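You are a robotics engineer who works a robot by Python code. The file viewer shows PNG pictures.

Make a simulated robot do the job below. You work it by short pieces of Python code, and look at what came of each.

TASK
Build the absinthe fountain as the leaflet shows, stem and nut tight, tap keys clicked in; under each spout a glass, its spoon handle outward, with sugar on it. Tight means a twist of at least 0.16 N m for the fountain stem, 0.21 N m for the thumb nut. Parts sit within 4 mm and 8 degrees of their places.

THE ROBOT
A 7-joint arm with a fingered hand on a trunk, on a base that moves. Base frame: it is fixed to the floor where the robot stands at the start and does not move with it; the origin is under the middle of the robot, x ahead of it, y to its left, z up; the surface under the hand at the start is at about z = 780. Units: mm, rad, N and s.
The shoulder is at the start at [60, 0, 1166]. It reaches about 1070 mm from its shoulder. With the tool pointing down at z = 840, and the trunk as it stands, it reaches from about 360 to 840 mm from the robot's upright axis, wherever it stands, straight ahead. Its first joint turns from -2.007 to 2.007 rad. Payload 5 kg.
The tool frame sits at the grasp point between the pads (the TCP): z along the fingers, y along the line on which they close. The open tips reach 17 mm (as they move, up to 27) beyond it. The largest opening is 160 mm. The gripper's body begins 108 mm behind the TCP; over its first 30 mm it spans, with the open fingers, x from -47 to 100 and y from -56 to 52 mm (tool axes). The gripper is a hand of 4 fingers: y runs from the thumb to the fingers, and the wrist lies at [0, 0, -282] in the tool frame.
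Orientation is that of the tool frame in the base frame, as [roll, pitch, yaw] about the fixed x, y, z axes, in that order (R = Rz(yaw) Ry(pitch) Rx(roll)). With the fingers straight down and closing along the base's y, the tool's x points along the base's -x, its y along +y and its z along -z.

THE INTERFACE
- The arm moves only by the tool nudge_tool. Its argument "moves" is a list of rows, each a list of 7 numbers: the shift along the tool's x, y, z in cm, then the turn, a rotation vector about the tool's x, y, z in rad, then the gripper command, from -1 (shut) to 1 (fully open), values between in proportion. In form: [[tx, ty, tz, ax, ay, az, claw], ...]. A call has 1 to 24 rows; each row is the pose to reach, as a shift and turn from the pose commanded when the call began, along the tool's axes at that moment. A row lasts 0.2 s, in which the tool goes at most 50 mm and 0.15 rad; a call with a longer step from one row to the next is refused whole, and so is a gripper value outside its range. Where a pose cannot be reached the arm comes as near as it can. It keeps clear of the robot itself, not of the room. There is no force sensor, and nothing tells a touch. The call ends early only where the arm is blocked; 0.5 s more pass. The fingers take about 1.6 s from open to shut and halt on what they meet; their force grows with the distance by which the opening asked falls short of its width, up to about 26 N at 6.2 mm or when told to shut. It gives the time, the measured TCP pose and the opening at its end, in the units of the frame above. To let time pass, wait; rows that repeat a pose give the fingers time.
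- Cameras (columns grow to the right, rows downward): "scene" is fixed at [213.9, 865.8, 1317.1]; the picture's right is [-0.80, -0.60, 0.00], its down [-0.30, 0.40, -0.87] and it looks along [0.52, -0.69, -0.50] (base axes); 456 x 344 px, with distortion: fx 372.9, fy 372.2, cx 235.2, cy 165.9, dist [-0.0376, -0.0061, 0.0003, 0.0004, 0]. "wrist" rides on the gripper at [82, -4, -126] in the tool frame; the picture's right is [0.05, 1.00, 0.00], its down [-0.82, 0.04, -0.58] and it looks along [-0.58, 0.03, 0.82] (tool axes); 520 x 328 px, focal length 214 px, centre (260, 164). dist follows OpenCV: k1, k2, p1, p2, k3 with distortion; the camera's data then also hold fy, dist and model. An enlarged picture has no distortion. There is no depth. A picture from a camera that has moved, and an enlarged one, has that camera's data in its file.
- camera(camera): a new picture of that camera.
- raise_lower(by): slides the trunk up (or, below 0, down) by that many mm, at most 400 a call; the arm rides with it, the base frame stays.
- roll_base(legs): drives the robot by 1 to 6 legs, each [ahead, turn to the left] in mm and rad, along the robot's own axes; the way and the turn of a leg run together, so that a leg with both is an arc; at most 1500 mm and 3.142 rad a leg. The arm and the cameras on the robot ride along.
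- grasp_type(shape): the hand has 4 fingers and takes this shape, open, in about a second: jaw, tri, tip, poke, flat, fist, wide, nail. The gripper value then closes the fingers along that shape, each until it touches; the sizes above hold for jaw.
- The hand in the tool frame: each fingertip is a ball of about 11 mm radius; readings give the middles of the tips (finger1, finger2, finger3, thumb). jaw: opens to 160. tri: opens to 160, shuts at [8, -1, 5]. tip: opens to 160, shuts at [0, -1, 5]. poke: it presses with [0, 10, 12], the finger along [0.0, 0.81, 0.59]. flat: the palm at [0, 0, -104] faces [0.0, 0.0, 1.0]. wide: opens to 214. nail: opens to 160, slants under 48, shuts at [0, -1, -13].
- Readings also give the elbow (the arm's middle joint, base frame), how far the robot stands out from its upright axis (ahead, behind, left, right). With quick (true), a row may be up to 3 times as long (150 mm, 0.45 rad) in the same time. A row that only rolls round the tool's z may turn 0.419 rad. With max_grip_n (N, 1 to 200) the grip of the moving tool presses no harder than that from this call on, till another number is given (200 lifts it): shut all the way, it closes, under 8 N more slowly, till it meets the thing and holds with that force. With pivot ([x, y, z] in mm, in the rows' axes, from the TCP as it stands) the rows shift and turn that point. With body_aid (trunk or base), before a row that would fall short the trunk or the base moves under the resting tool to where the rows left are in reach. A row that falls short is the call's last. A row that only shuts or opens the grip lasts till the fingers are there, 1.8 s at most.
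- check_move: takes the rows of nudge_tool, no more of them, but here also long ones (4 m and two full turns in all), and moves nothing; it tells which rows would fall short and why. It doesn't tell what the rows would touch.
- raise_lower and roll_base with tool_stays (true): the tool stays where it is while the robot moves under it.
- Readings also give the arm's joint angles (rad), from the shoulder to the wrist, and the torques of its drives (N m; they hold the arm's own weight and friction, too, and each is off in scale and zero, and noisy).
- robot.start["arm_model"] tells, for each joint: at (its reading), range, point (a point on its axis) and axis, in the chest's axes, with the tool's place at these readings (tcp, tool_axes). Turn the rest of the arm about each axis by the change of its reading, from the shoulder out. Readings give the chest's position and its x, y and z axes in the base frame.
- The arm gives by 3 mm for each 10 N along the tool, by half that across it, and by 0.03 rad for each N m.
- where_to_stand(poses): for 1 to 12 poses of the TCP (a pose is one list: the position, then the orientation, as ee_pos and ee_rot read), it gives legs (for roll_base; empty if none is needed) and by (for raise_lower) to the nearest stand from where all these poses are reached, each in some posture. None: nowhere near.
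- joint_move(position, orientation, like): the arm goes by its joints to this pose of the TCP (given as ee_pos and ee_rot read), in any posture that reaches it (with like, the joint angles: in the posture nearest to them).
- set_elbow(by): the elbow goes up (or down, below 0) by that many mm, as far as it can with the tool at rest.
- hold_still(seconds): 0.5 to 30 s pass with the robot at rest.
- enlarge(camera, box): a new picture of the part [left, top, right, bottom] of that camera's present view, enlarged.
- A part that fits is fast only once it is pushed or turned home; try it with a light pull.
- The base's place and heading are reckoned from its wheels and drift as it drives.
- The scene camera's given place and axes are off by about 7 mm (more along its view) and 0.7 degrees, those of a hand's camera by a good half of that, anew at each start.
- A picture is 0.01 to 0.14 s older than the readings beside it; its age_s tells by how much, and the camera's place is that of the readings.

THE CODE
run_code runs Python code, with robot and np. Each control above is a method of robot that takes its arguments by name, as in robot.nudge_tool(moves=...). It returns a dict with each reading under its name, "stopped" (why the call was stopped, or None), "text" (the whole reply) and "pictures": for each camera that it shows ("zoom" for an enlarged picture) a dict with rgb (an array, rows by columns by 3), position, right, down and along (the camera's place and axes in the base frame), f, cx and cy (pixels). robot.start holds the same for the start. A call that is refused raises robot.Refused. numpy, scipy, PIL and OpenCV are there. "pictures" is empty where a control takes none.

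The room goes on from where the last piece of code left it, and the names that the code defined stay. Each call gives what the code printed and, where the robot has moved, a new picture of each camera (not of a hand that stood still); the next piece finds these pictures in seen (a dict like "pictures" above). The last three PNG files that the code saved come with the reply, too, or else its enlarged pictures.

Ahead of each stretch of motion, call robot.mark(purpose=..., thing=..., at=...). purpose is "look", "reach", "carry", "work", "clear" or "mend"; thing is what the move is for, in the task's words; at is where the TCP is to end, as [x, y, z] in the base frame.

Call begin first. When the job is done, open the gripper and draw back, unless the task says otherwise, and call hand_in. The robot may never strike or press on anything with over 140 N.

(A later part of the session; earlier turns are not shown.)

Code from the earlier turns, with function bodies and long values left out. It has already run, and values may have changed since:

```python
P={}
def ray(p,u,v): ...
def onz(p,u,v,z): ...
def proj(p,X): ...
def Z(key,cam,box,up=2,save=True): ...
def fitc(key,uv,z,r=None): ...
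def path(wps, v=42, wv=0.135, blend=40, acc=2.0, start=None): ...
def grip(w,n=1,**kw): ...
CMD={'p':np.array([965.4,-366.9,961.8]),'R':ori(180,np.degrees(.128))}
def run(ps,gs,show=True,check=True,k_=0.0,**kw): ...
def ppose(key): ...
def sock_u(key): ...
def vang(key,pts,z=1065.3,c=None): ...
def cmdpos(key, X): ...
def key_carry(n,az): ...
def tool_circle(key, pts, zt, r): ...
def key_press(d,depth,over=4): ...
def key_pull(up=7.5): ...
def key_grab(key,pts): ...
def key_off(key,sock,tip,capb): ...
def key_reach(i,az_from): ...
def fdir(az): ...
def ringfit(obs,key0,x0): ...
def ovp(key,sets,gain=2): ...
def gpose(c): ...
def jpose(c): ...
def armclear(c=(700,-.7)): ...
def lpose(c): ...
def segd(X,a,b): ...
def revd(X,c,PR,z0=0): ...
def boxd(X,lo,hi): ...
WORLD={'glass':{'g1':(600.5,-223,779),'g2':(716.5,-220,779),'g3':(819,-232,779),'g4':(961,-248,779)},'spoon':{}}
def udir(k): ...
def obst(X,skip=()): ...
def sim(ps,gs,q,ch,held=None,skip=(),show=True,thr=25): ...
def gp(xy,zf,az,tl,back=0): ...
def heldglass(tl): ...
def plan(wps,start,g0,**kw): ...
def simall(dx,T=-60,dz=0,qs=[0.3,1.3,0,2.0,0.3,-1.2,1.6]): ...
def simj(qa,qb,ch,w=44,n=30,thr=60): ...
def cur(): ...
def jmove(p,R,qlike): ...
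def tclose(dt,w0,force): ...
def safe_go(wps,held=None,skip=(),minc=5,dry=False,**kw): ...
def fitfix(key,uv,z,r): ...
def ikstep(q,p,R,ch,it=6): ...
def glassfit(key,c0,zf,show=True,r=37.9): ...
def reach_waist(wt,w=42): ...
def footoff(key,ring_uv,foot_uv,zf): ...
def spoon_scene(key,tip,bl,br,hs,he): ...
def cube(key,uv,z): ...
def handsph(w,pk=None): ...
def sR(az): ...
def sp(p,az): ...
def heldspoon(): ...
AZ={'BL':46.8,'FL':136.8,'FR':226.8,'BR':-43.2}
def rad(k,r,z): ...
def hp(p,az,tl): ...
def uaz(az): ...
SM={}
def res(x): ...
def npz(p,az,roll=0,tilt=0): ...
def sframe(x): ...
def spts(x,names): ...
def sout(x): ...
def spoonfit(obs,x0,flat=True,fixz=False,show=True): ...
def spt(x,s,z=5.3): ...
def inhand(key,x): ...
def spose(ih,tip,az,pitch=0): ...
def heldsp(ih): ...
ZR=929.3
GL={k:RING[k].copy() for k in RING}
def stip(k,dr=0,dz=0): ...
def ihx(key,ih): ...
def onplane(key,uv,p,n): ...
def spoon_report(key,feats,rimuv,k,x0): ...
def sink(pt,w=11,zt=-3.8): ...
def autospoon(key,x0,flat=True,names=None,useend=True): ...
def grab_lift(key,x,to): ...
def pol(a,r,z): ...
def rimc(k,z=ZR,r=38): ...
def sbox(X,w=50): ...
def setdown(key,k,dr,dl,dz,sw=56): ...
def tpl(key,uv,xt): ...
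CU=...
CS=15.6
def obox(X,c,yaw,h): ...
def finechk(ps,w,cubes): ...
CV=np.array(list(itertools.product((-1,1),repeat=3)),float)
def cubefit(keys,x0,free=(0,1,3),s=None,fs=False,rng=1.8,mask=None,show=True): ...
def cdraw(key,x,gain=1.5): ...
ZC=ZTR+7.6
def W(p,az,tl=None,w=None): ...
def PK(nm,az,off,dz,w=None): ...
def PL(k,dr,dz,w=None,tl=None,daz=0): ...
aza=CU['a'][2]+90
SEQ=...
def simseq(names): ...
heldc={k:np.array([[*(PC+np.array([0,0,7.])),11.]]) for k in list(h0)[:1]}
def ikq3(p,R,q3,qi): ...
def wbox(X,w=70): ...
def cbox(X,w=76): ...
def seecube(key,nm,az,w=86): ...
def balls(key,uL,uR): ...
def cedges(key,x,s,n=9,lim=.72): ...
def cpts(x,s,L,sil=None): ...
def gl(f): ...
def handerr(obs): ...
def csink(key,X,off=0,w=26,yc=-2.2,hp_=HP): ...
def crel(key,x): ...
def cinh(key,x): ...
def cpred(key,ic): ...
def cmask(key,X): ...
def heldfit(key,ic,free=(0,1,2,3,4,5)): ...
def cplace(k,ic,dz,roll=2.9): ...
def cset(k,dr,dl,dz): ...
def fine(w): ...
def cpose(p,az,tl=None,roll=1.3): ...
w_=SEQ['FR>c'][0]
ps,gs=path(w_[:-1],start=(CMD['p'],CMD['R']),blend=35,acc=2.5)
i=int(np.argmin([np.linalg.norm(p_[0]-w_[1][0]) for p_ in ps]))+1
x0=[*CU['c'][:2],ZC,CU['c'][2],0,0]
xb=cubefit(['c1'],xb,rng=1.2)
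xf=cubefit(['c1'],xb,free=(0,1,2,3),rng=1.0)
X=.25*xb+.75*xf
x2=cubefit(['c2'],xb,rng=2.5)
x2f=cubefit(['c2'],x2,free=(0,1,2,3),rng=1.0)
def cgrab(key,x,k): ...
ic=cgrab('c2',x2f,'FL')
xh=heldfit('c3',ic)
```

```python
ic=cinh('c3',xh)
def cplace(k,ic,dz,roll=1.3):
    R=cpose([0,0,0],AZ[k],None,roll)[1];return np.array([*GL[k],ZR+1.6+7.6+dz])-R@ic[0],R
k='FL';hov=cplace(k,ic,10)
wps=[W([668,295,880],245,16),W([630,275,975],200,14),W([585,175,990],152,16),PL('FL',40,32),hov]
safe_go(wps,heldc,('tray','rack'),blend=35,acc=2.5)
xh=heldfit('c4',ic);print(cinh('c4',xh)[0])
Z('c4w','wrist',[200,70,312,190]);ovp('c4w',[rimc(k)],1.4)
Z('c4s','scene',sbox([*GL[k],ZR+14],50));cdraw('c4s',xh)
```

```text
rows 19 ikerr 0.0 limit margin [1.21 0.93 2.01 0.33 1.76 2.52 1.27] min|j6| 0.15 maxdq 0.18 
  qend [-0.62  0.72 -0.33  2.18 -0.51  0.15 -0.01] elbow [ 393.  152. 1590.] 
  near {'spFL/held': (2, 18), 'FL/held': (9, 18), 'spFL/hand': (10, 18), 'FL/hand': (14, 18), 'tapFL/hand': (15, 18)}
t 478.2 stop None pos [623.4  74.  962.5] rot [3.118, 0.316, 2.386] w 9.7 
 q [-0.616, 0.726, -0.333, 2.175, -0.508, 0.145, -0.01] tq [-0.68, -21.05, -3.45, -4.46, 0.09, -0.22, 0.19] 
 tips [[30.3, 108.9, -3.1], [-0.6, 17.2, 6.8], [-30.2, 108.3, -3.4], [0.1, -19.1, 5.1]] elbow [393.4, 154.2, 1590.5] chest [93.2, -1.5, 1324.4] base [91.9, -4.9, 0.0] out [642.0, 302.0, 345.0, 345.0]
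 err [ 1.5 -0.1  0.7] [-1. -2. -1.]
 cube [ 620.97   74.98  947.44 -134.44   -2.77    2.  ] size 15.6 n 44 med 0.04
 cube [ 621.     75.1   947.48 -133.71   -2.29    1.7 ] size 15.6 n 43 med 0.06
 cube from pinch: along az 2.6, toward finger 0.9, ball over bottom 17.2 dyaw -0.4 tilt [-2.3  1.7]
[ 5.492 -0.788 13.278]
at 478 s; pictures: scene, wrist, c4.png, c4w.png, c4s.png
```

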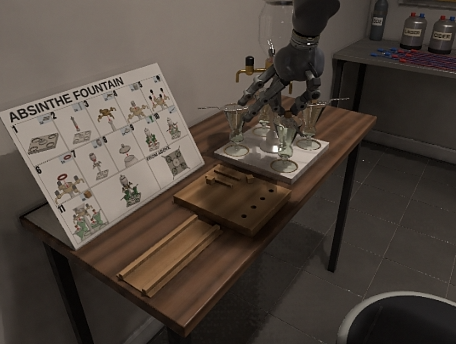

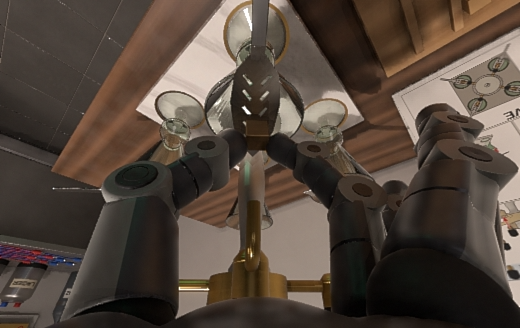

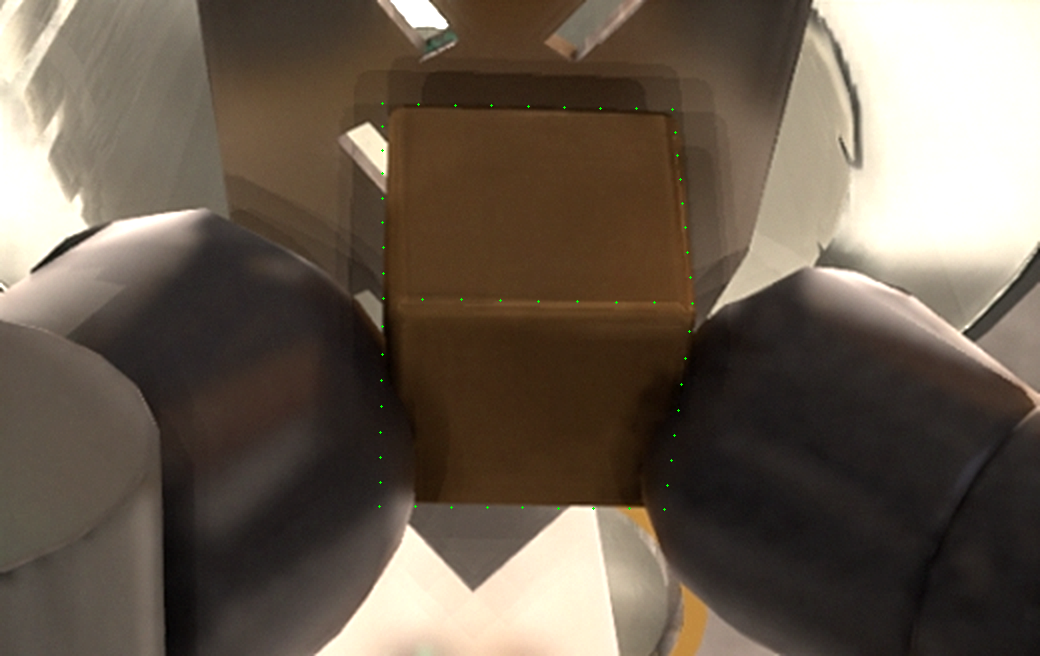

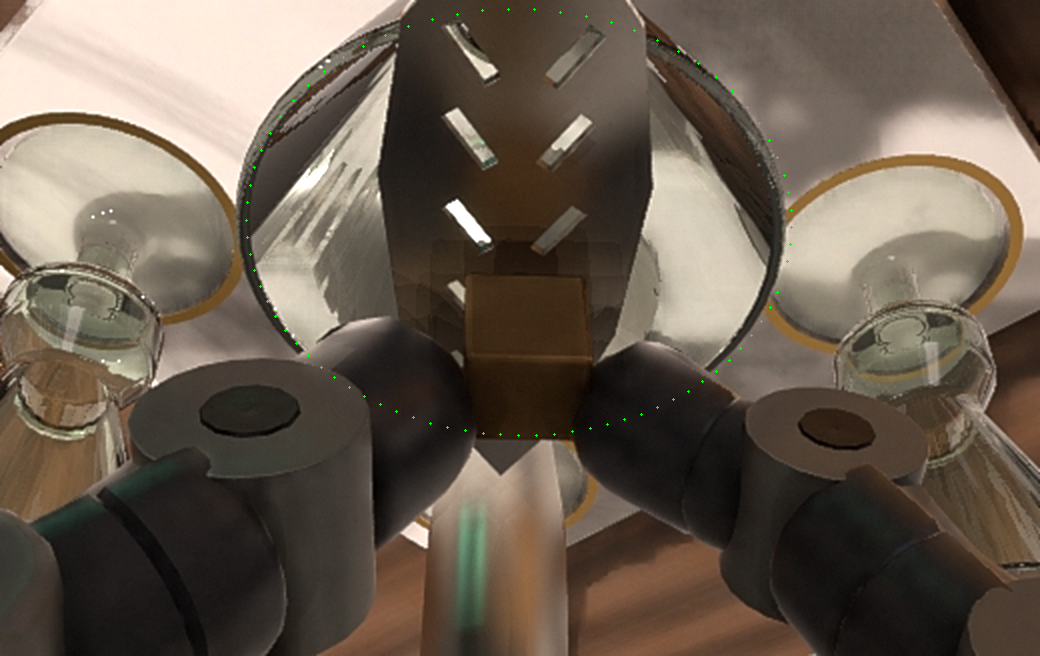

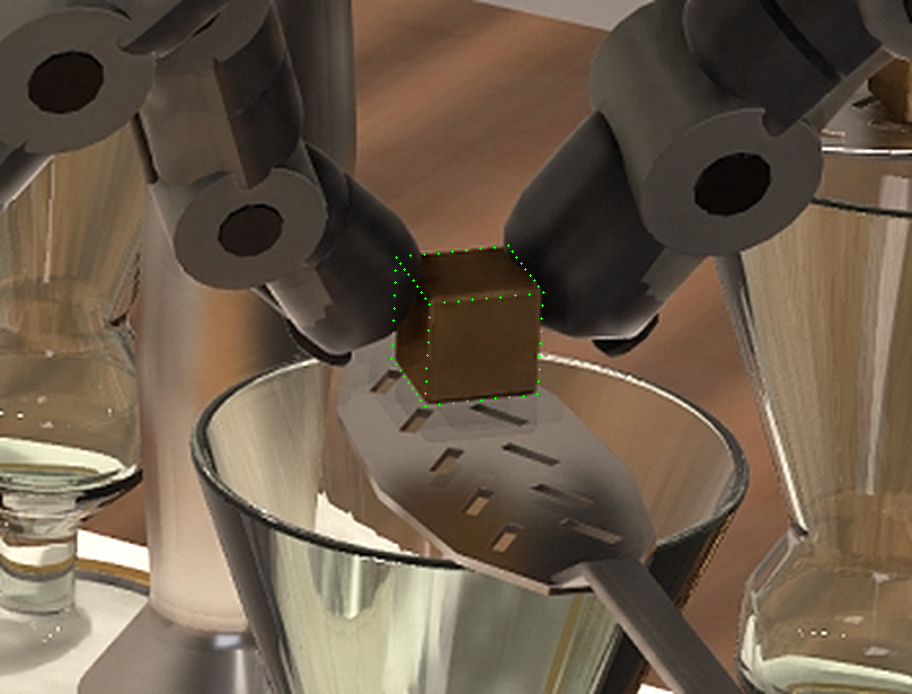

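```python
def relcube(k,views):
    # views: (key, cubefit in that picture, {slot name: uv}); gives the cube in the spoon's frame (from leaf centre)
    u=np.r_[uaz(AZ[k]),0];n=np.array([-u[1],u[0],0]);B=np.c_[u,n,[0,0,1]];A=np.zeros((3,3));b=np.zeros(3)
    for key,xc,sl in views:
        o=np.mean([onz(key,*uv,ZR+1.6)-((SM[nm][0]-47.75)*u+SM[nm][1]*n*SGN) for nm,uv in sl.items()],0)
        d=xc[:3]-P[key]['position'];d/=np.linalg.norm(d);M=np.eye(3)-np.outer(d,d);A+=M;b+=M@(xc[:3]-o)
        print(key,'leaf centre',o.round(1),'cube',((xc[:3]-o)@B).round(1))
    X=np.linalg.solve(A,b)@B;print('radial %.1f lateral %.1f gap %.1f'%(X[0],X[1],X[2]-7.6));return X
SGN=1
xs=cubefit(['c4s'],xh,free=(0,1,2),rng=1.0)
X=relcube(k,[('c4w',xh,{'l2':(470,138),'r2':(564,142),'l3':(469,225),'r3':(559,230)}),('c4s',xs,{'l2':(478,502),'r2':(563,494),'l3':(446,462),'r3':(531,454)})])
cw=fitfix('c4w',[(237,215),(785,215),(300,353),(715,370),(400,21),(648,33),(285,90),(745,100)],ZR,38);print('wrist rim',cw)
```

```text
cube [ 620.52   76.02  948.05 -133.71   -2.29    1.7 ] size 15.6 n 56 med 0.1
c4w leaf centre [618.5  75.1 930.9] cube [-1.8 -1.7 16.6]
c4s leaf centre [618.7  74.3 930.9] cube [-0.2 -2.4 17.1]
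radial -2.2 lateral -1.7 gap 8.7
wrist rim [618.777  75.028 929.3    38.   ]
at 478 s; pictures: none, as the robot has not moved
```

```python
ic=cinh('c4',xh)
cset(k,2.0,1.7,8.9)
xh=heldfit('c5',ic);print(cinh('c5',xh)[0])
Z('c5w','wrist',[200,70,312,190]);ovp('c5w',[rimc(k)],1.4)
Z('c5s','scene',sbox([*GL[k],ZR+14],50));xs=cubefit(['c5s'],xh,free=(0,1,2),rng=1.5);cdraw('c5s',xs)
```

```text
t 479.2 stop None pos [618.1  73.7 953.6] rot [3.117, 0.318, 2.386] w 10.1 
 q [-0.634, 0.749, -0.347, 2.18, -0.497, 0.112, 0.01] tq [-0.66, -19.6, -3.47, -3.67, 0.09, -0.06, 0.19] 
 tips [[30.3, 108.9, -3.1], [-0.1, 16.4, 7.6], [-30.2, 108.3, -3.4], [0.1, -19.1, 5.1]] elbow [394.8, 161.6, 1583.7] chest [93.2, -1.4, 1324.5] base [91.9, -4.9, 0.0] out [639.0, 302.0, 345.0, 345.0]
 err [-1.1 -0.5  0.7] [-1. -4. -1.]
 cube [ 619.17   75.83  939.33 -132.89   -0.11    1.15] size 15.6 n 47 med 0.06
 cube [ 619.17   75.99  939.45 -132.19    0.42    1.16] size 15.6 n 47 med 0.05
 cube from pinch: along az 2.9, toward finger 1.5, ball over bottom 16.4 dyaw 1.0 tilt [0.4 1.2]
[ 5.542 -0.187 12.45 ]
 cube [ 602.17  105.76  953.45 -132.19    0.42    1.16] size 15.6 n 41 med 0.11
at 479 s; pictures: scene, wrist, c5.png, c5w.png, c5s.png
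```

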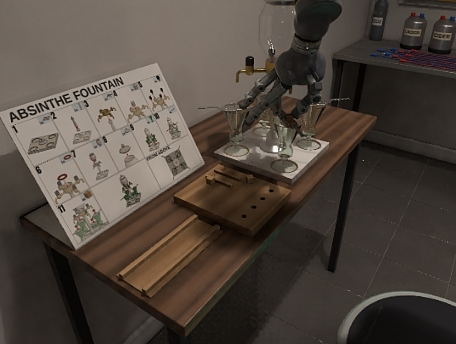

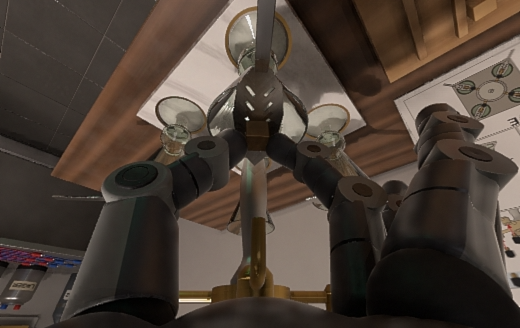

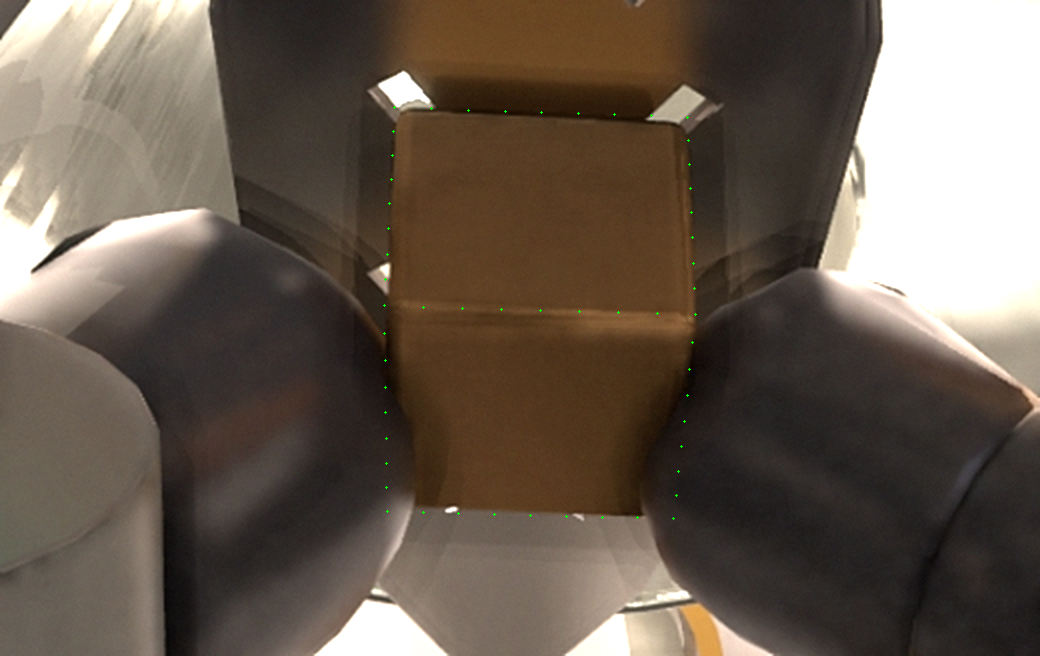

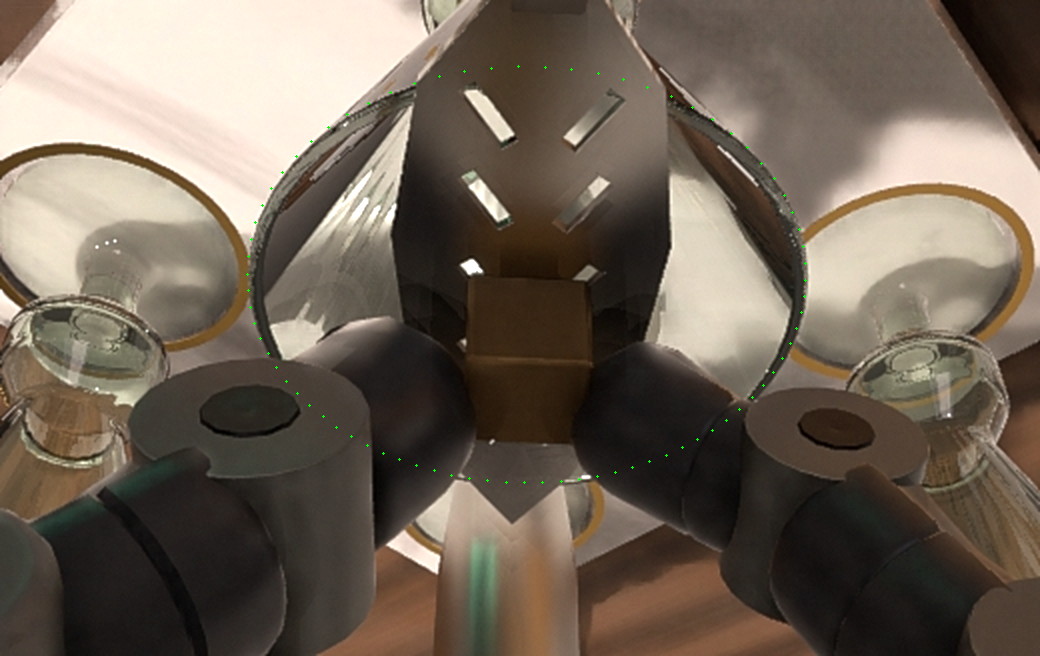

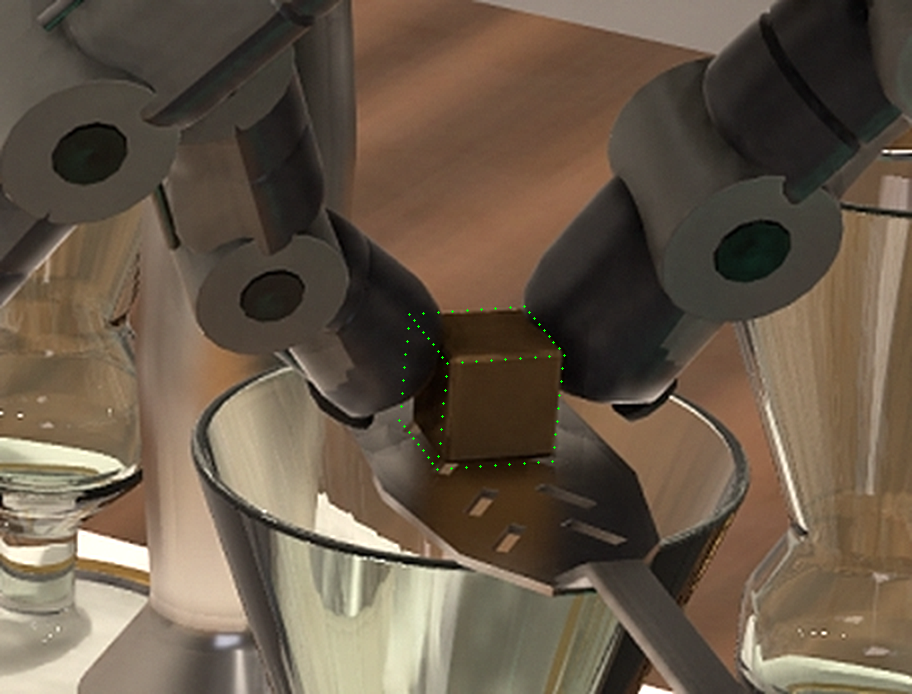

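```python
robot.mark(purpose='clear',thing='sugar cube',at=CMD['p'].tolist())
grip(28,n=2)
Z('c8','wrist',[200,70,312,190]);Z('c8s','scene',sbox([*GL[k],ZR+14],50))
x8=cubefit(['c8'],[*GL[k],ZR+1.6+7.6,AZ[k],0,0],rng=3);x8=cubefit(['c8'],x8,rng=1);cdraw('c8',x8)
WORLD['spoon']['cFL']=(np.r_[GL['FL'],936],np.r_[GL['FL'],942])
p0=CMD['p'].copy()
SEQ['FL>a']=([(p0+[-3,3,14],CMD['R'],30),PL('FL',55,42,30),W([612,235,985],100,12,28),W([642,245,900],55,16,26),PK('a',aza,0,18,26),PK('a',aza,0,0,26)],0)
simseq(['FL>a','a>BL'])
```

```text
t 480.7 stop None pos [620.2  73.7 953.2] rot [3.117, 0.318, 2.386] w 27.4 
 q [-0.634, 0.75, -0.347, 2.18, -0.497, 0.112, 0.01] tq [-0.66, -21.32, -4.6, -4.79, -0.01, -0.03, 0.12] 
 tips [[29.6, 123.7, -13.9], [-0.2, 23.1, 5.9], [-30.1, 124.2, -13.8], [0.4, -27.7, 5.5]] elbow [394.8, 161.6, 1583.7] chest [93.4, -1.4, 1324.4] base [91.9, -4.9, 0.0] out [646.0, 302.0, 345.0, 345.0]
 cube [619.79  73.02 938.5  136.07   0.     0.  ] size 15.6 n 63 med 0.26
 cube [619.83  73.   938.5  135.37   0.     0.  ] size 15.6 n 57 med 0.19
-- FL>a
rows 16 ikerr 0.0 limit margin [1.16 0.95 2.21 0.33 2.36 1.87 2.23] min|j6| 0.14 maxdq 0.11 
  qend [-0.69  1.29 -0.34  1.36  0.03  0.97  0.77] elbow [ 457.  231. 1396.] 
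  near {'spcFL/hand': (12, 0), 'FL/hand': (15, 0), 'plate/hand': (17, 15), 'spFL/hand': (18, 0), 'BL/hand': (20, 15)}
-- a>BL
rows 12 ikerr 0.0 limit margin [1.2  1.38 2.12 0.98 2.68 1.45 2.21] min|j6| 0.96 maxdq 0.11 
  qend [-0.46  1.2  -0.44  1.14 -0.14  1.29  0.5 ] elbow [ 495.  150. 1432.] 
  near {'spBL/held': (-10, 11), 'BL/held': (-2, 11), 'BL/hand': (2, 11), 'spBL/hand': (10, 11)}
at 481 s; pictures: scene, wrist, c8s.png, c8.png
```

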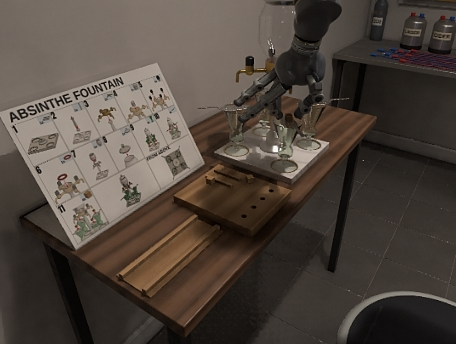

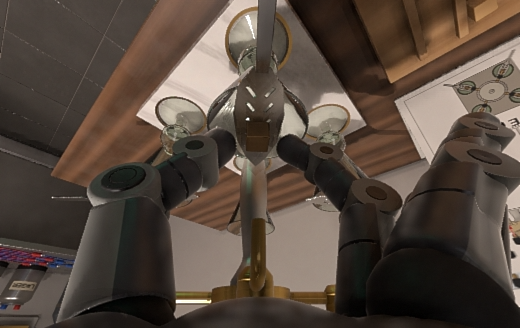

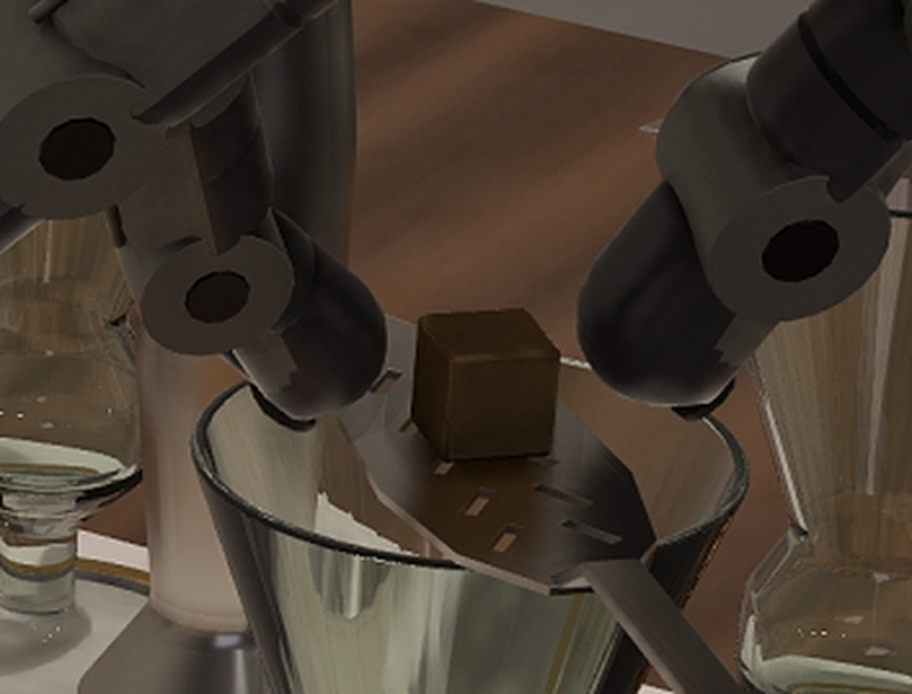

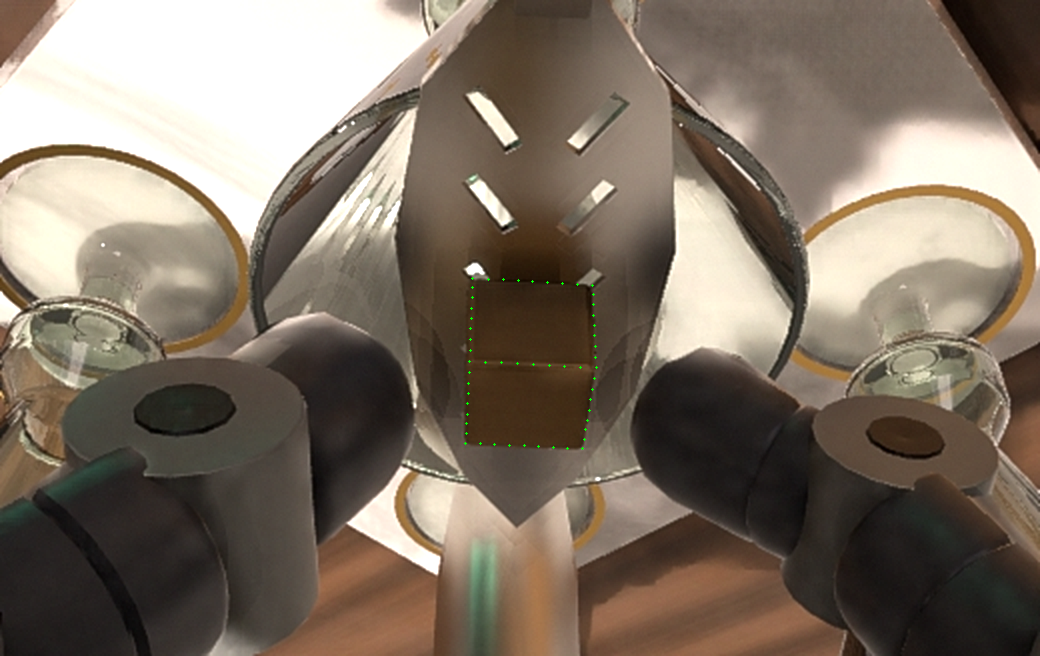

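```python
w_=SEQ['FL>a'][0]
robot.mark(purpose='reach',thing='sugar cube',at=w_[-2][0].tolist())
safe_go(w_[:-1],None,('tray','rack'),blend=35,acc=2.5)
Z('a1','wrist',cbox([*CU['a'][:2],ZC],110))
x0=[*CU['a'][:2],ZC,CU['a'][2],0,0];xb=cubefit(['a1'],x0,rng=3);xb=cubefit(['a1'],xb,rng=1.2);crel('a1',xb)
xf=cubefit(['a1'],xb,free=(0,1,2,3),rng=1.0);crel('a1',xf);cdraw('a1',xf)
Z('a1s','scene',sbox([*CU['a'][:2],ZC+10],40));
```

```text
rows 17 ikerr 0.0 limit margin [1.16 0.95 2.22 0.34 2.36 1.87 2.24] min|j6| 0.14 maxdq 0.12 
  qend [-0.69  1.25 -0.35  1.39  0.02  0.98  0.76] elbow [ 453.  230. 1411.] 
  near {'spcFL/hand': (11, 0), 'FL/hand': (12, 0), 'spFL/hand': (16, 0), 'BL/hand': (22, 16)}
t 484.7 stop None pos [650.2 197.5 839.7] rot [3.119, 0.317, 0.85] w 25.6 
 q [-0.661, 1.244, -0.305, 1.388, -0.035, 0.979, 0.798] tq [-0.02, -29.6, -4.77, -6.44, -0.2, 0.17, 0.21] 
 tips [[29.7, 121.3, -12.7], [-0.3, 23.2, 6.9], [-30.1, 124.2, -13.8], [-0.1, -26.6, 3.9]] elbow [460.1, 225.2, 1412.1] chest [94.4, -0.8, 1326.1] base [91.9, -4.9, 0.0] out [689.0, 302.0, 345.0, 345.0]
 err [ 0.8 -1.7  0.6] [-2.  2.  5.]
 cube [647.93 199.09 808.9  -41.96   0.     0.  ] size 15.6 n 60 med 0.1
 cube [647.95 199.09 808.9  -42.08   0.     0.  ] size 15.6 n 62 med 0.09
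 cube from pinch: along az -0.4, toward finger -0.3, ball over bottom 33.4 dyaw -0.7 tilt [0. 0.]
 cube [648.23 199.5  809.42 -42.4    0.     0.  ] size 15.6 n 58 med 0.07
 cube from pinch: along az 0.0, toward finger -0.4, ball over bottom 32.8 dyaw -1.0 tilt [0. 0.]
at 485 s; pictures: scene, wrist, a1.png, a1s.png
```

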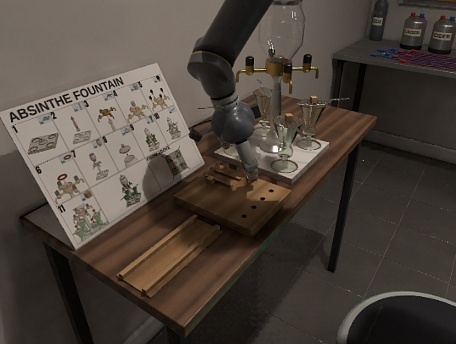

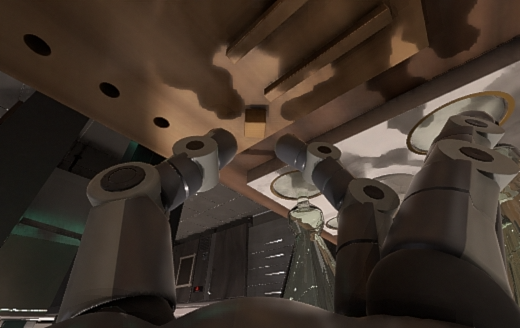

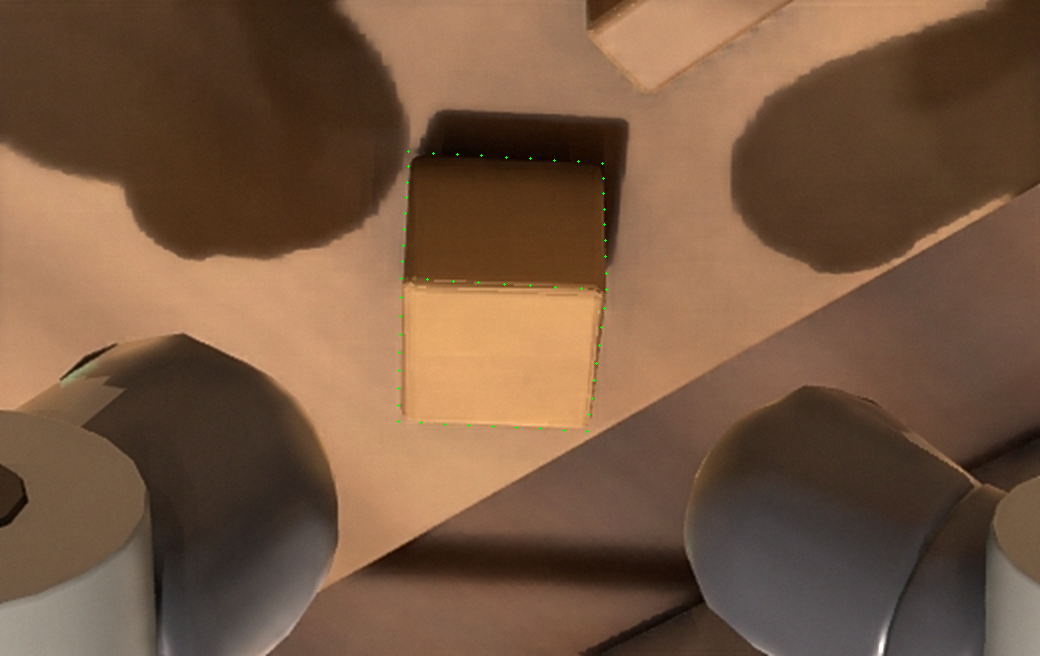

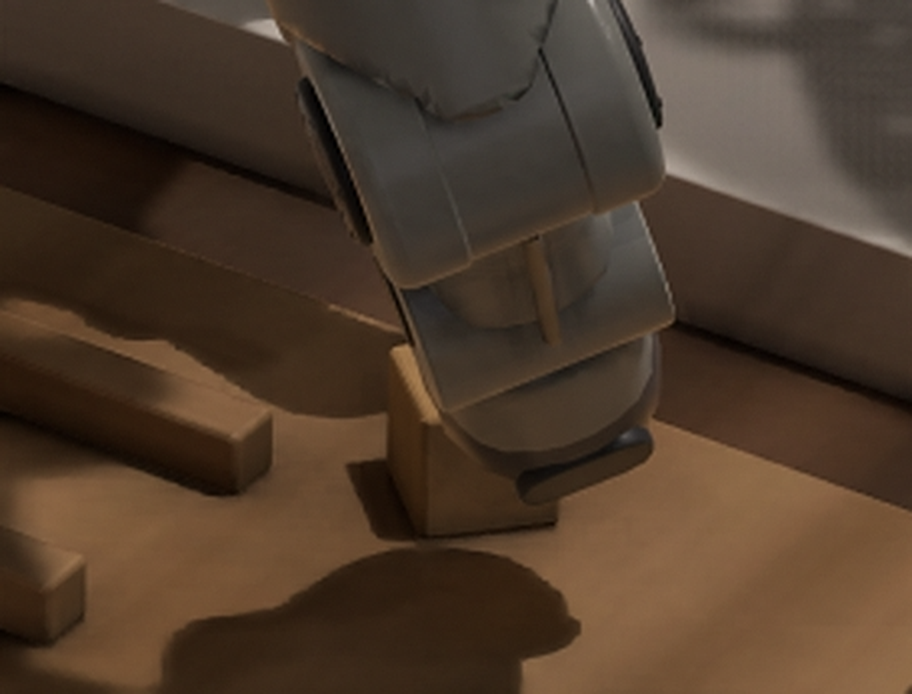

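```python
csink('a1',.4*xb+.6*xf,off=0,w=26,yc=-1.8,hp_=15.2)
Z('a2','wrist',cbox([*CU['a'][:2],ZC],110))
x2=cubefit(['a2'],xb,rng=2.5);crel('a2',x2);x2f=cubefit(['a2'],x2,free=(0,1,2,3),rng=1.0);crel('a2',x2f);cdraw('a2',x2f,1.5)
```

```text
shift [ -0.123  -0.091 -17.839]
t 485.7 stop None pos [650.4 198.8 822.4] rot [3.12, 0.319, 0.85] w 25.6 
 q [-0.656, 1.281, -0.3, 1.361, -0.028, 0.967, 0.805] tq [-0.14, -26.8, -3.37, -6.63, -0.09, -0.02, 0.2] 
 tips [[29.7, 121.3, -12.7], [-0.3, 23.2, 6.9], [-30.1, 124.2, -13.8], [-0.1, -26.6, 3.9]] elbow [463.3, 224.9, 1402.0] chest [94.4, -1.1, 1326.2] base [91.9, -4.9, 0.0] out [688.0, 302.0, 345.0, 345.0]
 err [ 1.2 -0.3  1.2] [-3.  4.  5.]
 cube [647.42 198.88 808.9  -42.04   0.     0.  ] size 15.6 n 59 med 0.11
 cube from pinch: along az -0.7, toward finger 0.2, ball over bottom 16.9 dyaw -0.7 tilt [0. 0.]
 cube [648.18 199.78 809.97 -42.14   0.     0.  ] size 15.6 n 60 med 0.07
 cube from pinch: along az 0.4, toward finger 0.2, ball over bottom 15.9 dyaw -0.8 tilt [0. 0.]
at 486 s; pictures: scene, wrist, a2.png
```

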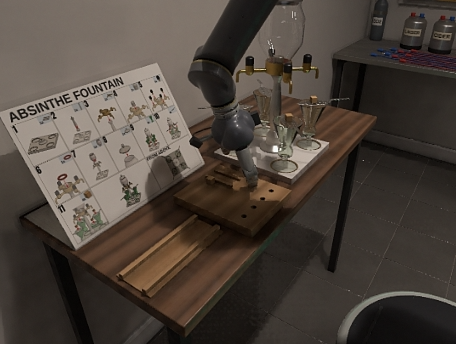

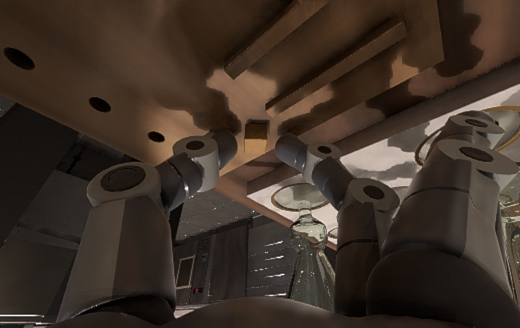

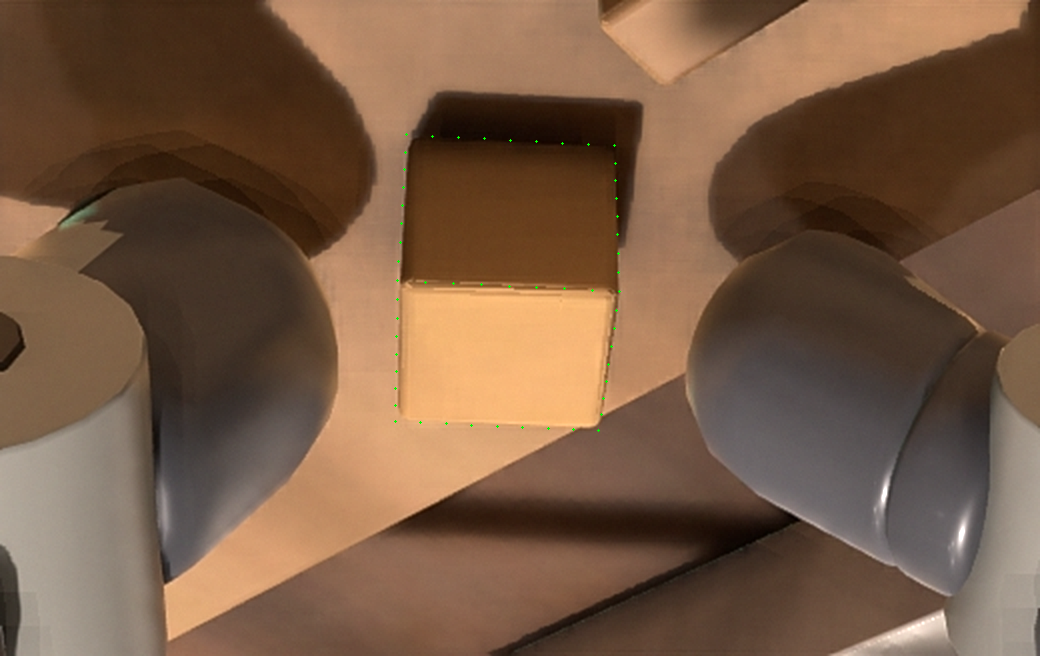

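```python
ic=cgrab('a2',x2f,'BL')
xh=heldfit('a3',ic);print(cinh('a3',xh)[0])
ic=cinh('a3',xh);k='BL';hov=cplace(k,ic,10)
wps=[W([650,235,885],48,17),W([720,250,985],48,14),W([803,160,990],47,14),PL('BL',35,30),hov]
safe_go(wps,heldc,('tray','rack'),blend=35,acc=2.5,dry=True)
```

```text
t 487.2 stop None pos [649.2 199.7 821.4] rot [3.124, 0.316, 0.853] w 12.1 
 q [-0.656, 1.281, -0.298, 1.361, -0.026, 0.967, 0.805] tq [1.02, -26.94, -4.41, -5.98, -0.34, -0.19, 0.22] 
 tips [[30.0, 112.3, -4.4], [-0.2, 14.5, 6.1], [-29.7, 111.1, -4.3], [0.2, -20.2, 4.1]] elbow [463.3, 224.9, 1402.0] chest [94.4, -0.9, 1326.1] base [91.9, -4.9, 0.0] out [678.0, 302.0, 345.0, 345.0]
t 488.5 stop None pos [650.9 200.2 847. ] rot [3.119, 0.316, 0.85] w 13.0 
 q [-0.665, 1.227, -0.307, 1.4, -0.038, 0.984, 0.796] tq [0.48, -28.68, -5.06, -6.64, -0.23, 0.27, 0.04] 
 tips [[30.2, 111.1, -3.7], [-0.3, 15.6, 5.3], [-30.6, 109.4, -2.7], [0.2, -20.2, 4.1]] elbow [458.4, 226.0, 1422.4] chest [94.7, -0.8, 1326.1] base [91.9, -4.9, 0.0] out [676.0, 302.0, 345.0, 345.0]
 err [1.7 1.1 0.8] [-1.  1.  5.]
 cube [649.23 199.84 834.62 -41.19   0.01   1.04] size 15.6 n 45 med 0.04
 cube [649.26 199.88 834.66 -41.2    0.04   1.04] size 15.6 n 45 med 0.03
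 cube from pinch: along az 0.6, toward finger 0.2, ball over bottom 15.1 dyaw 0.2 tilt [0. 1.]
[ 2.86  -1.456 11.924]
rows 12 ikerr 0.0 limit margin [1.25 1.4  2.18 0.94 2.63 1.4  2.19] min|j6| 0.99 maxdq 0.09 
  qend [-0.42  1.18 -0.38  1.13 -0.2   1.33  0.5 ] elbow [ 500.  137. 1441.] 
  near {'spBL/held': (1, 11), 'BL/held': (8, 11), 'spBL/hand': (9, 11), 'BL/hand': (13, 11), 'tapBL/hand': (16, 10)}
every row is in reach
fingertips at the last pose, as now bent (base frame): [[879.0, 27.0, 958.0], [788.0, 68.0, 955.0], [839.0, -14.0, 975.0], [762.0, 93.0, 956.0]]
at 489 s; pictures: scene, wrist, a3.png
```

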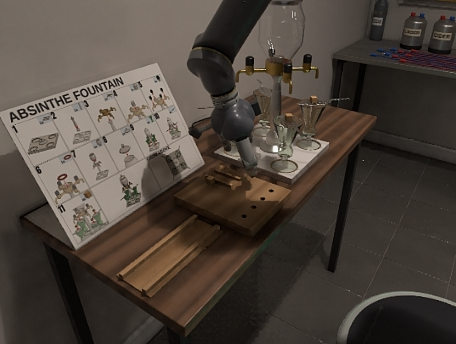

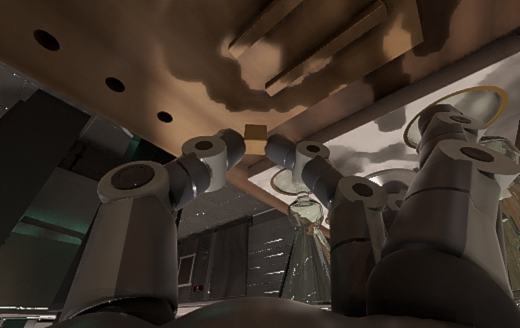

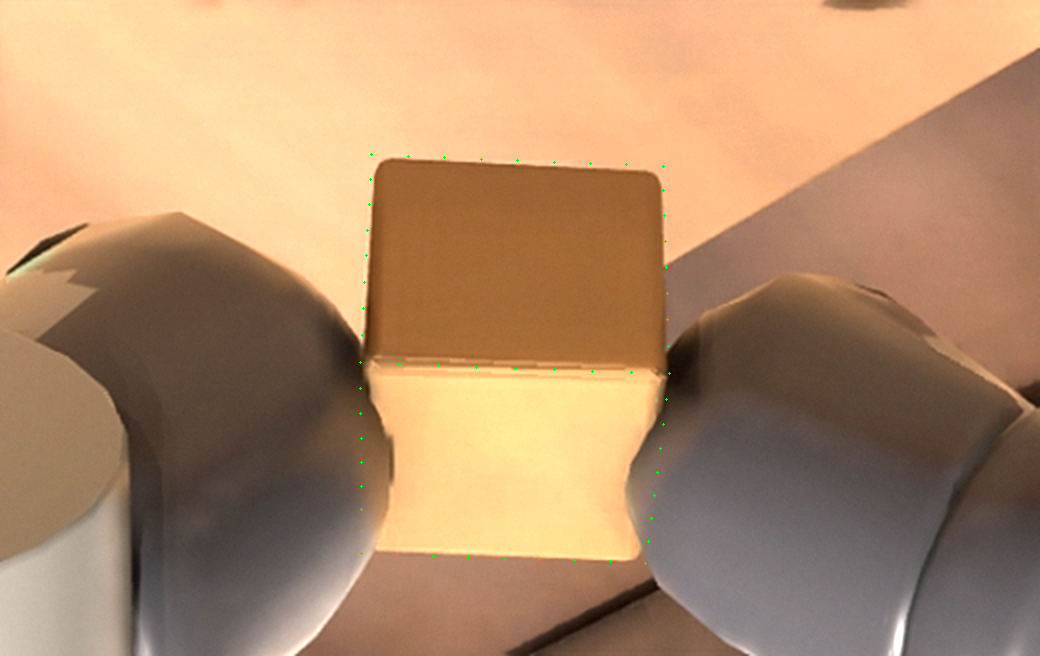

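```python
safe_go(wps,heldc,('tray','rack'),blend=35,acc=2.5)
xh=heldfit('a4',ic);print(cinh('a4',xh)[0])
Z('a4w','wrist',[200,70,312,190]);ovp('a4w',[rimc(k)],1.4)
Z('a4s','scene',sbox([*GL[k],ZR+14],50));cdraw('a4s',xh)
```

```text
rows 12 ikerr 0.0 limit margin [1.25 1.4  2.18 0.94 2.63 1.4  2.19] min|j6| 0.99 maxdq 0.09 
  qend [-0.42  1.18 -0.38  1.13 -0.2   1.33  0.5 ] elbow [ 500.  137. 1441.] 
  near {'spBL/held': (1, 11), 'BL/held': (8, 11), 'spBL/hand': (9, 11), 'BL/hand': (13, 11), 'tapBL/hand': (16, 10)}
t 491.4 stop None pos [777.9  78.5 959.7] rot [3.123, 0.315, 0.821] w 13.0 
 q [-0.41, 1.18, -0.374, 1.122, -0.208, 1.332, 0.499] tq [-0.41, -30.21, -5.05, -9.54, -0.5, 0.09, -0.01] 
 tips [[30.2, 111.1, -3.7], [-0.3, 15.6, 5.3], [-30.2, 109.9, -4.6], [0.2, -20.2, 4.1]] elbow [499.7, 134.7, 1440.6] chest [94.9, -1.0, 1326.0] base [91.9, -4.9, 0.0] out [803.0, 302.0, 345.0, 345.0]
 err [ 0.6 -1.5 -1.1] [2. 3. 3.]
 cube [776.71  77.99 948.28 -42.48  -0.05   1.07] size 15.6 n 44 med 0.03
 cube [776.74  78.12 948.39 -42.9    0.23   1.03] size 15.6 n 45 med 0.03
 cube from pinch: along az 0.8, toward finger 0.2, ball over bottom 15.0 dyaw 0.0 tilt [0.2 1. ]
[ 3.071 -1.466 11.771]
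at 491 s; pictures: scene, wrist, a4.png, a4w.png, a4s.png
```

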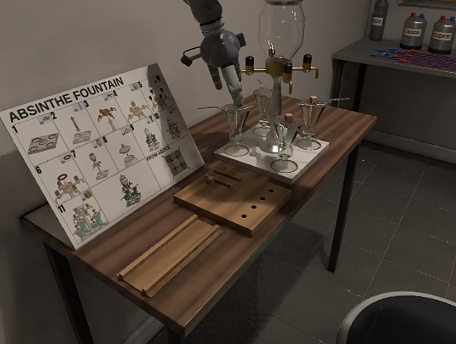

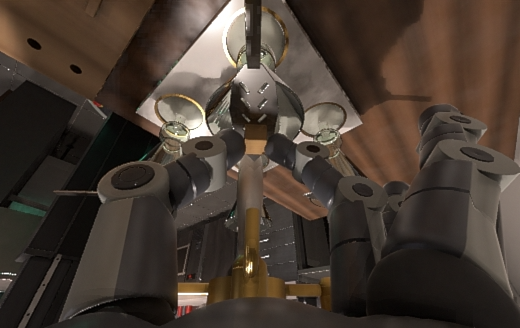

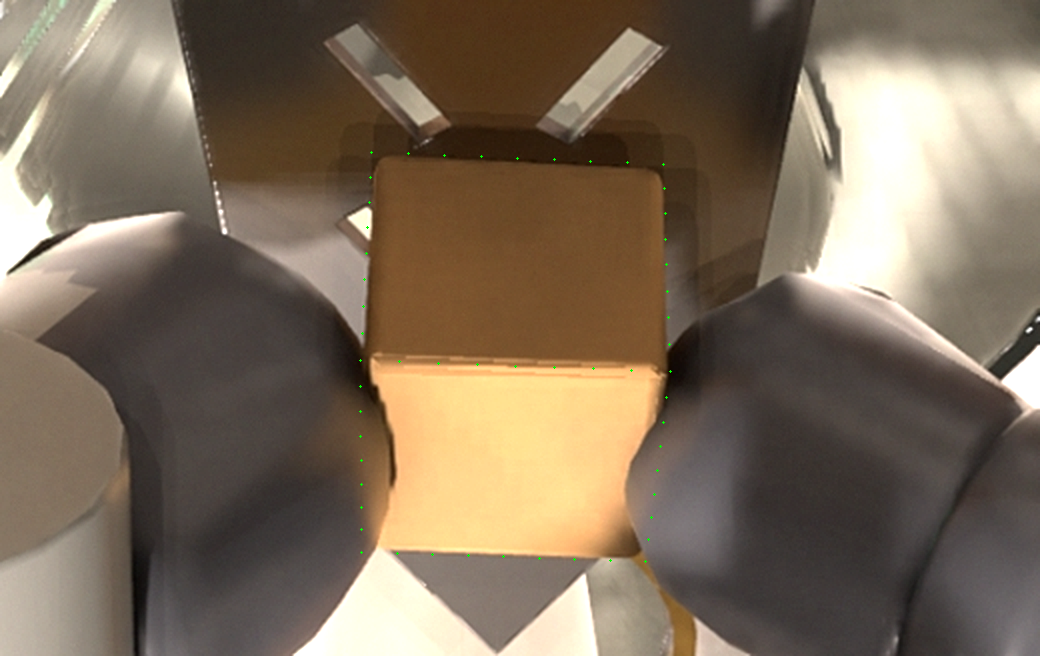

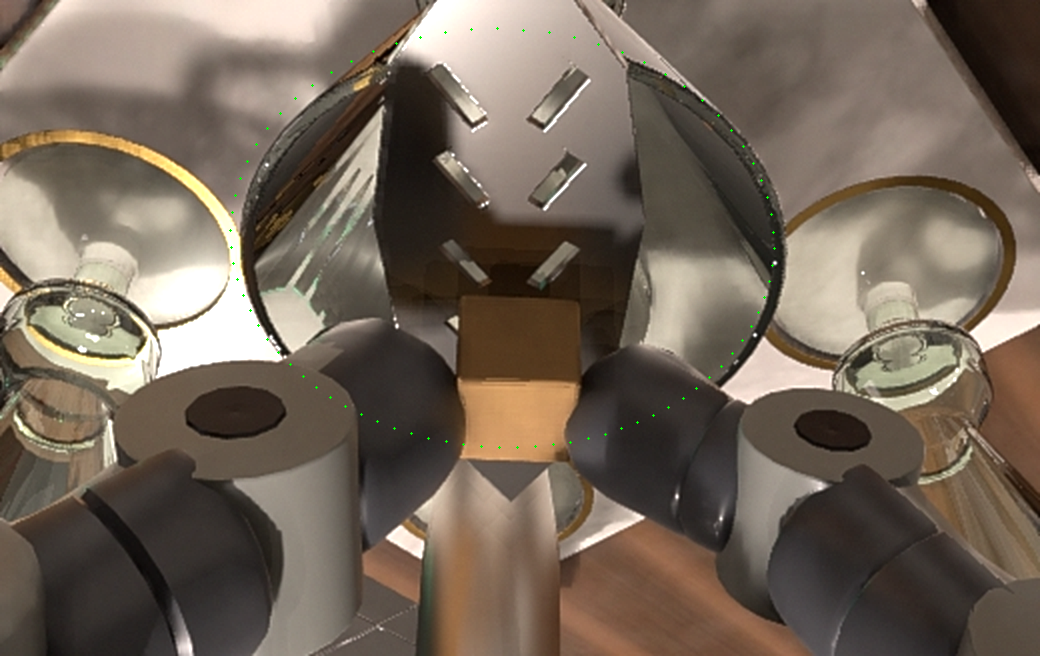

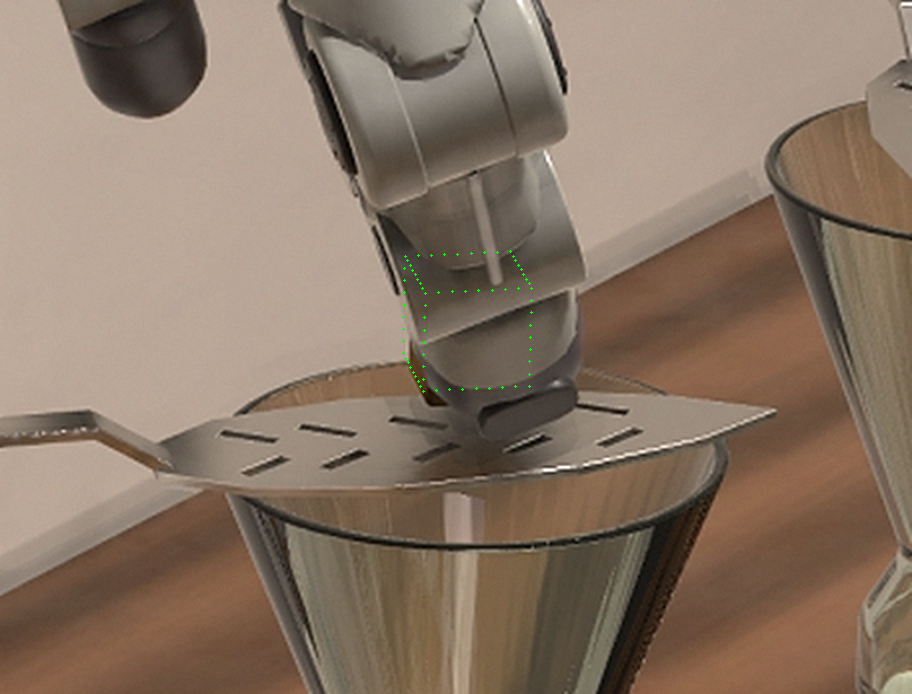

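```python
u=np.r_[uaz(AZ[k]),0];n=np.array([-u[1],u[0],0])
Z('a4z','scene',sbox([*GL[k],ZR+10],22))
C8=cpts(xh,CS-.4,CV);i=np.argmin([np.linalg.norm(q_-[424,391]) for q_ in proj('a4s',C8)])
o,d=ray('a4s',430,405);Xc=o+d*((C8[i]-o)@d);xs=xh.copy();xs[:3]+=Xc-C8[i]
X=relcube(k,[('a4w',xh,{'l2':(462,179),'r2':(558,179),'l3':(466,262),'r3':(554,264)}),('a4s',xs,{'l2':(327,430),'r2':(345,459),'l3':(418,422),'r3':(436,451)})])
cw=fitfix('a4w',[(241,250),(787,255),(285,355),(722,385),(385,68),(628,58),(290,120),(740,130)],ZR,38);print('wrist rim',cw,fitc('a4w',[(241,250),(787,255),(285,355),(722,385),(385,68),(628,58),(290,120),(740,130)],ZR))
pp,RR=ppose('a4');S_=fine(13);ovp('a4z',[cpts(xs,CS,[e[0] for e in cedges('a4z',xs,CS,9,1)]),S_[23:32,:3]@RR.T+pp+(xs-xh)[:3]],1.6)
```

```text
a4w leaf centre [774.6  78.1 930.9] cube [ 1.5 -1.6 17.5]
a4s leaf centre [775.7  78.7 930.9] cube [-0.4 -0.2 15.4]
radial -0.9 lateral -1.7 gap 7.4
wrist rim [776.478  78.085 929.3    38.   ] [776.072  77.913 929.3    38.485]
at 491 s; pictures: a4z.png
```

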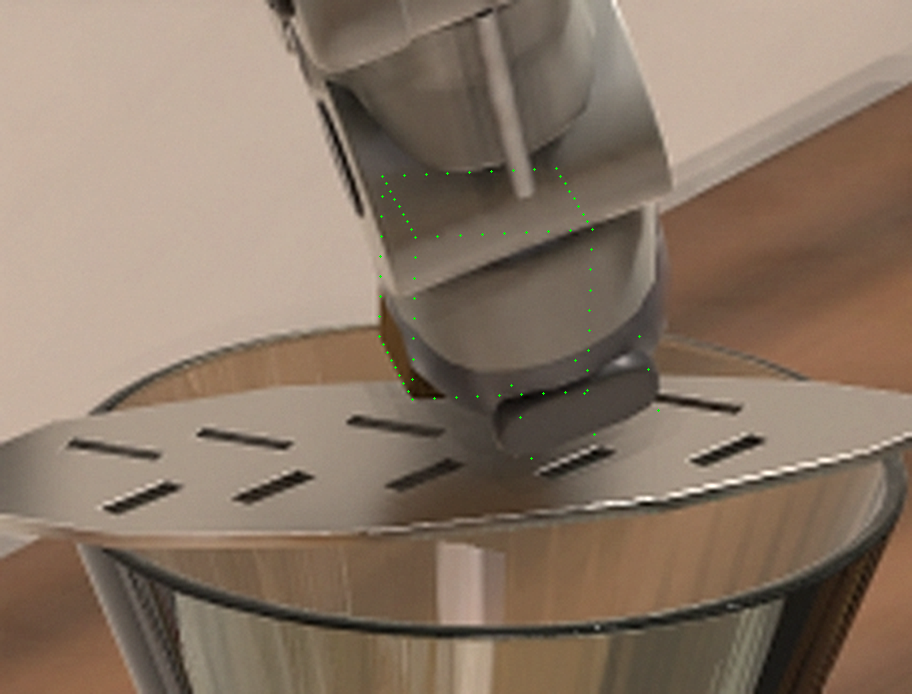

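```python
ic=cinh('a4',xh)
cset(k,1.4,1.0,7.4)
xh=heldfit('a5',ic);print(cinh('a5',xh)[0])
Z('a5w','wrist',[200,70,312,190]);ovp('a5w',[rimc(k)],1.4)
Z('a5z','scene',sbox([*GL[k],ZR+10],22));ovp('a5z',[],1.0) if False else None
```

```text
t 492.4 stop None pos [777.9  82.7 953.7] rot [3.123, 0.315, 0.821] w 13.0 
 q [-0.414, 1.192, -0.372, 1.114, -0.204, 1.33, 0.506] tq [-1.37, -30.38, -5.39, -9.4, -0.29, 0.08, 0.13] 
 tips [[30.2, 111.1, -3.7], [-0.3, 15.6, 5.3], [-30.2, 109.9, -4.6], [0.2, -20.2, 4.1]] elbow [502.3, 137.7, 1434.2] chest [94.7, -1.0, 1326.1] base [91.9, -4.9, 0.0] out [802.0, 302.0, 345.0, 345.0]
 err [0.3 1.  0.3] [2. 3. 3.]
 cube [776.41  82.38 941.25 -42.11  -0.2    0.95] size 15.6 n 44 med 0.04
 cube [776.43  82.4  941.28 -42.07  -0.23   0.97] size 15.6 n 44 med 0.03
 cube from pinch: along az 0.4, toward finger 0.3, ball over bottom 15.4 dyaw 1.0 tilt [-0.2  1. ]
[ 2.764 -1.34  12.258]
at 492 s; pictures: scene, wrist, a5.png, a5w.png, a5z.png
```

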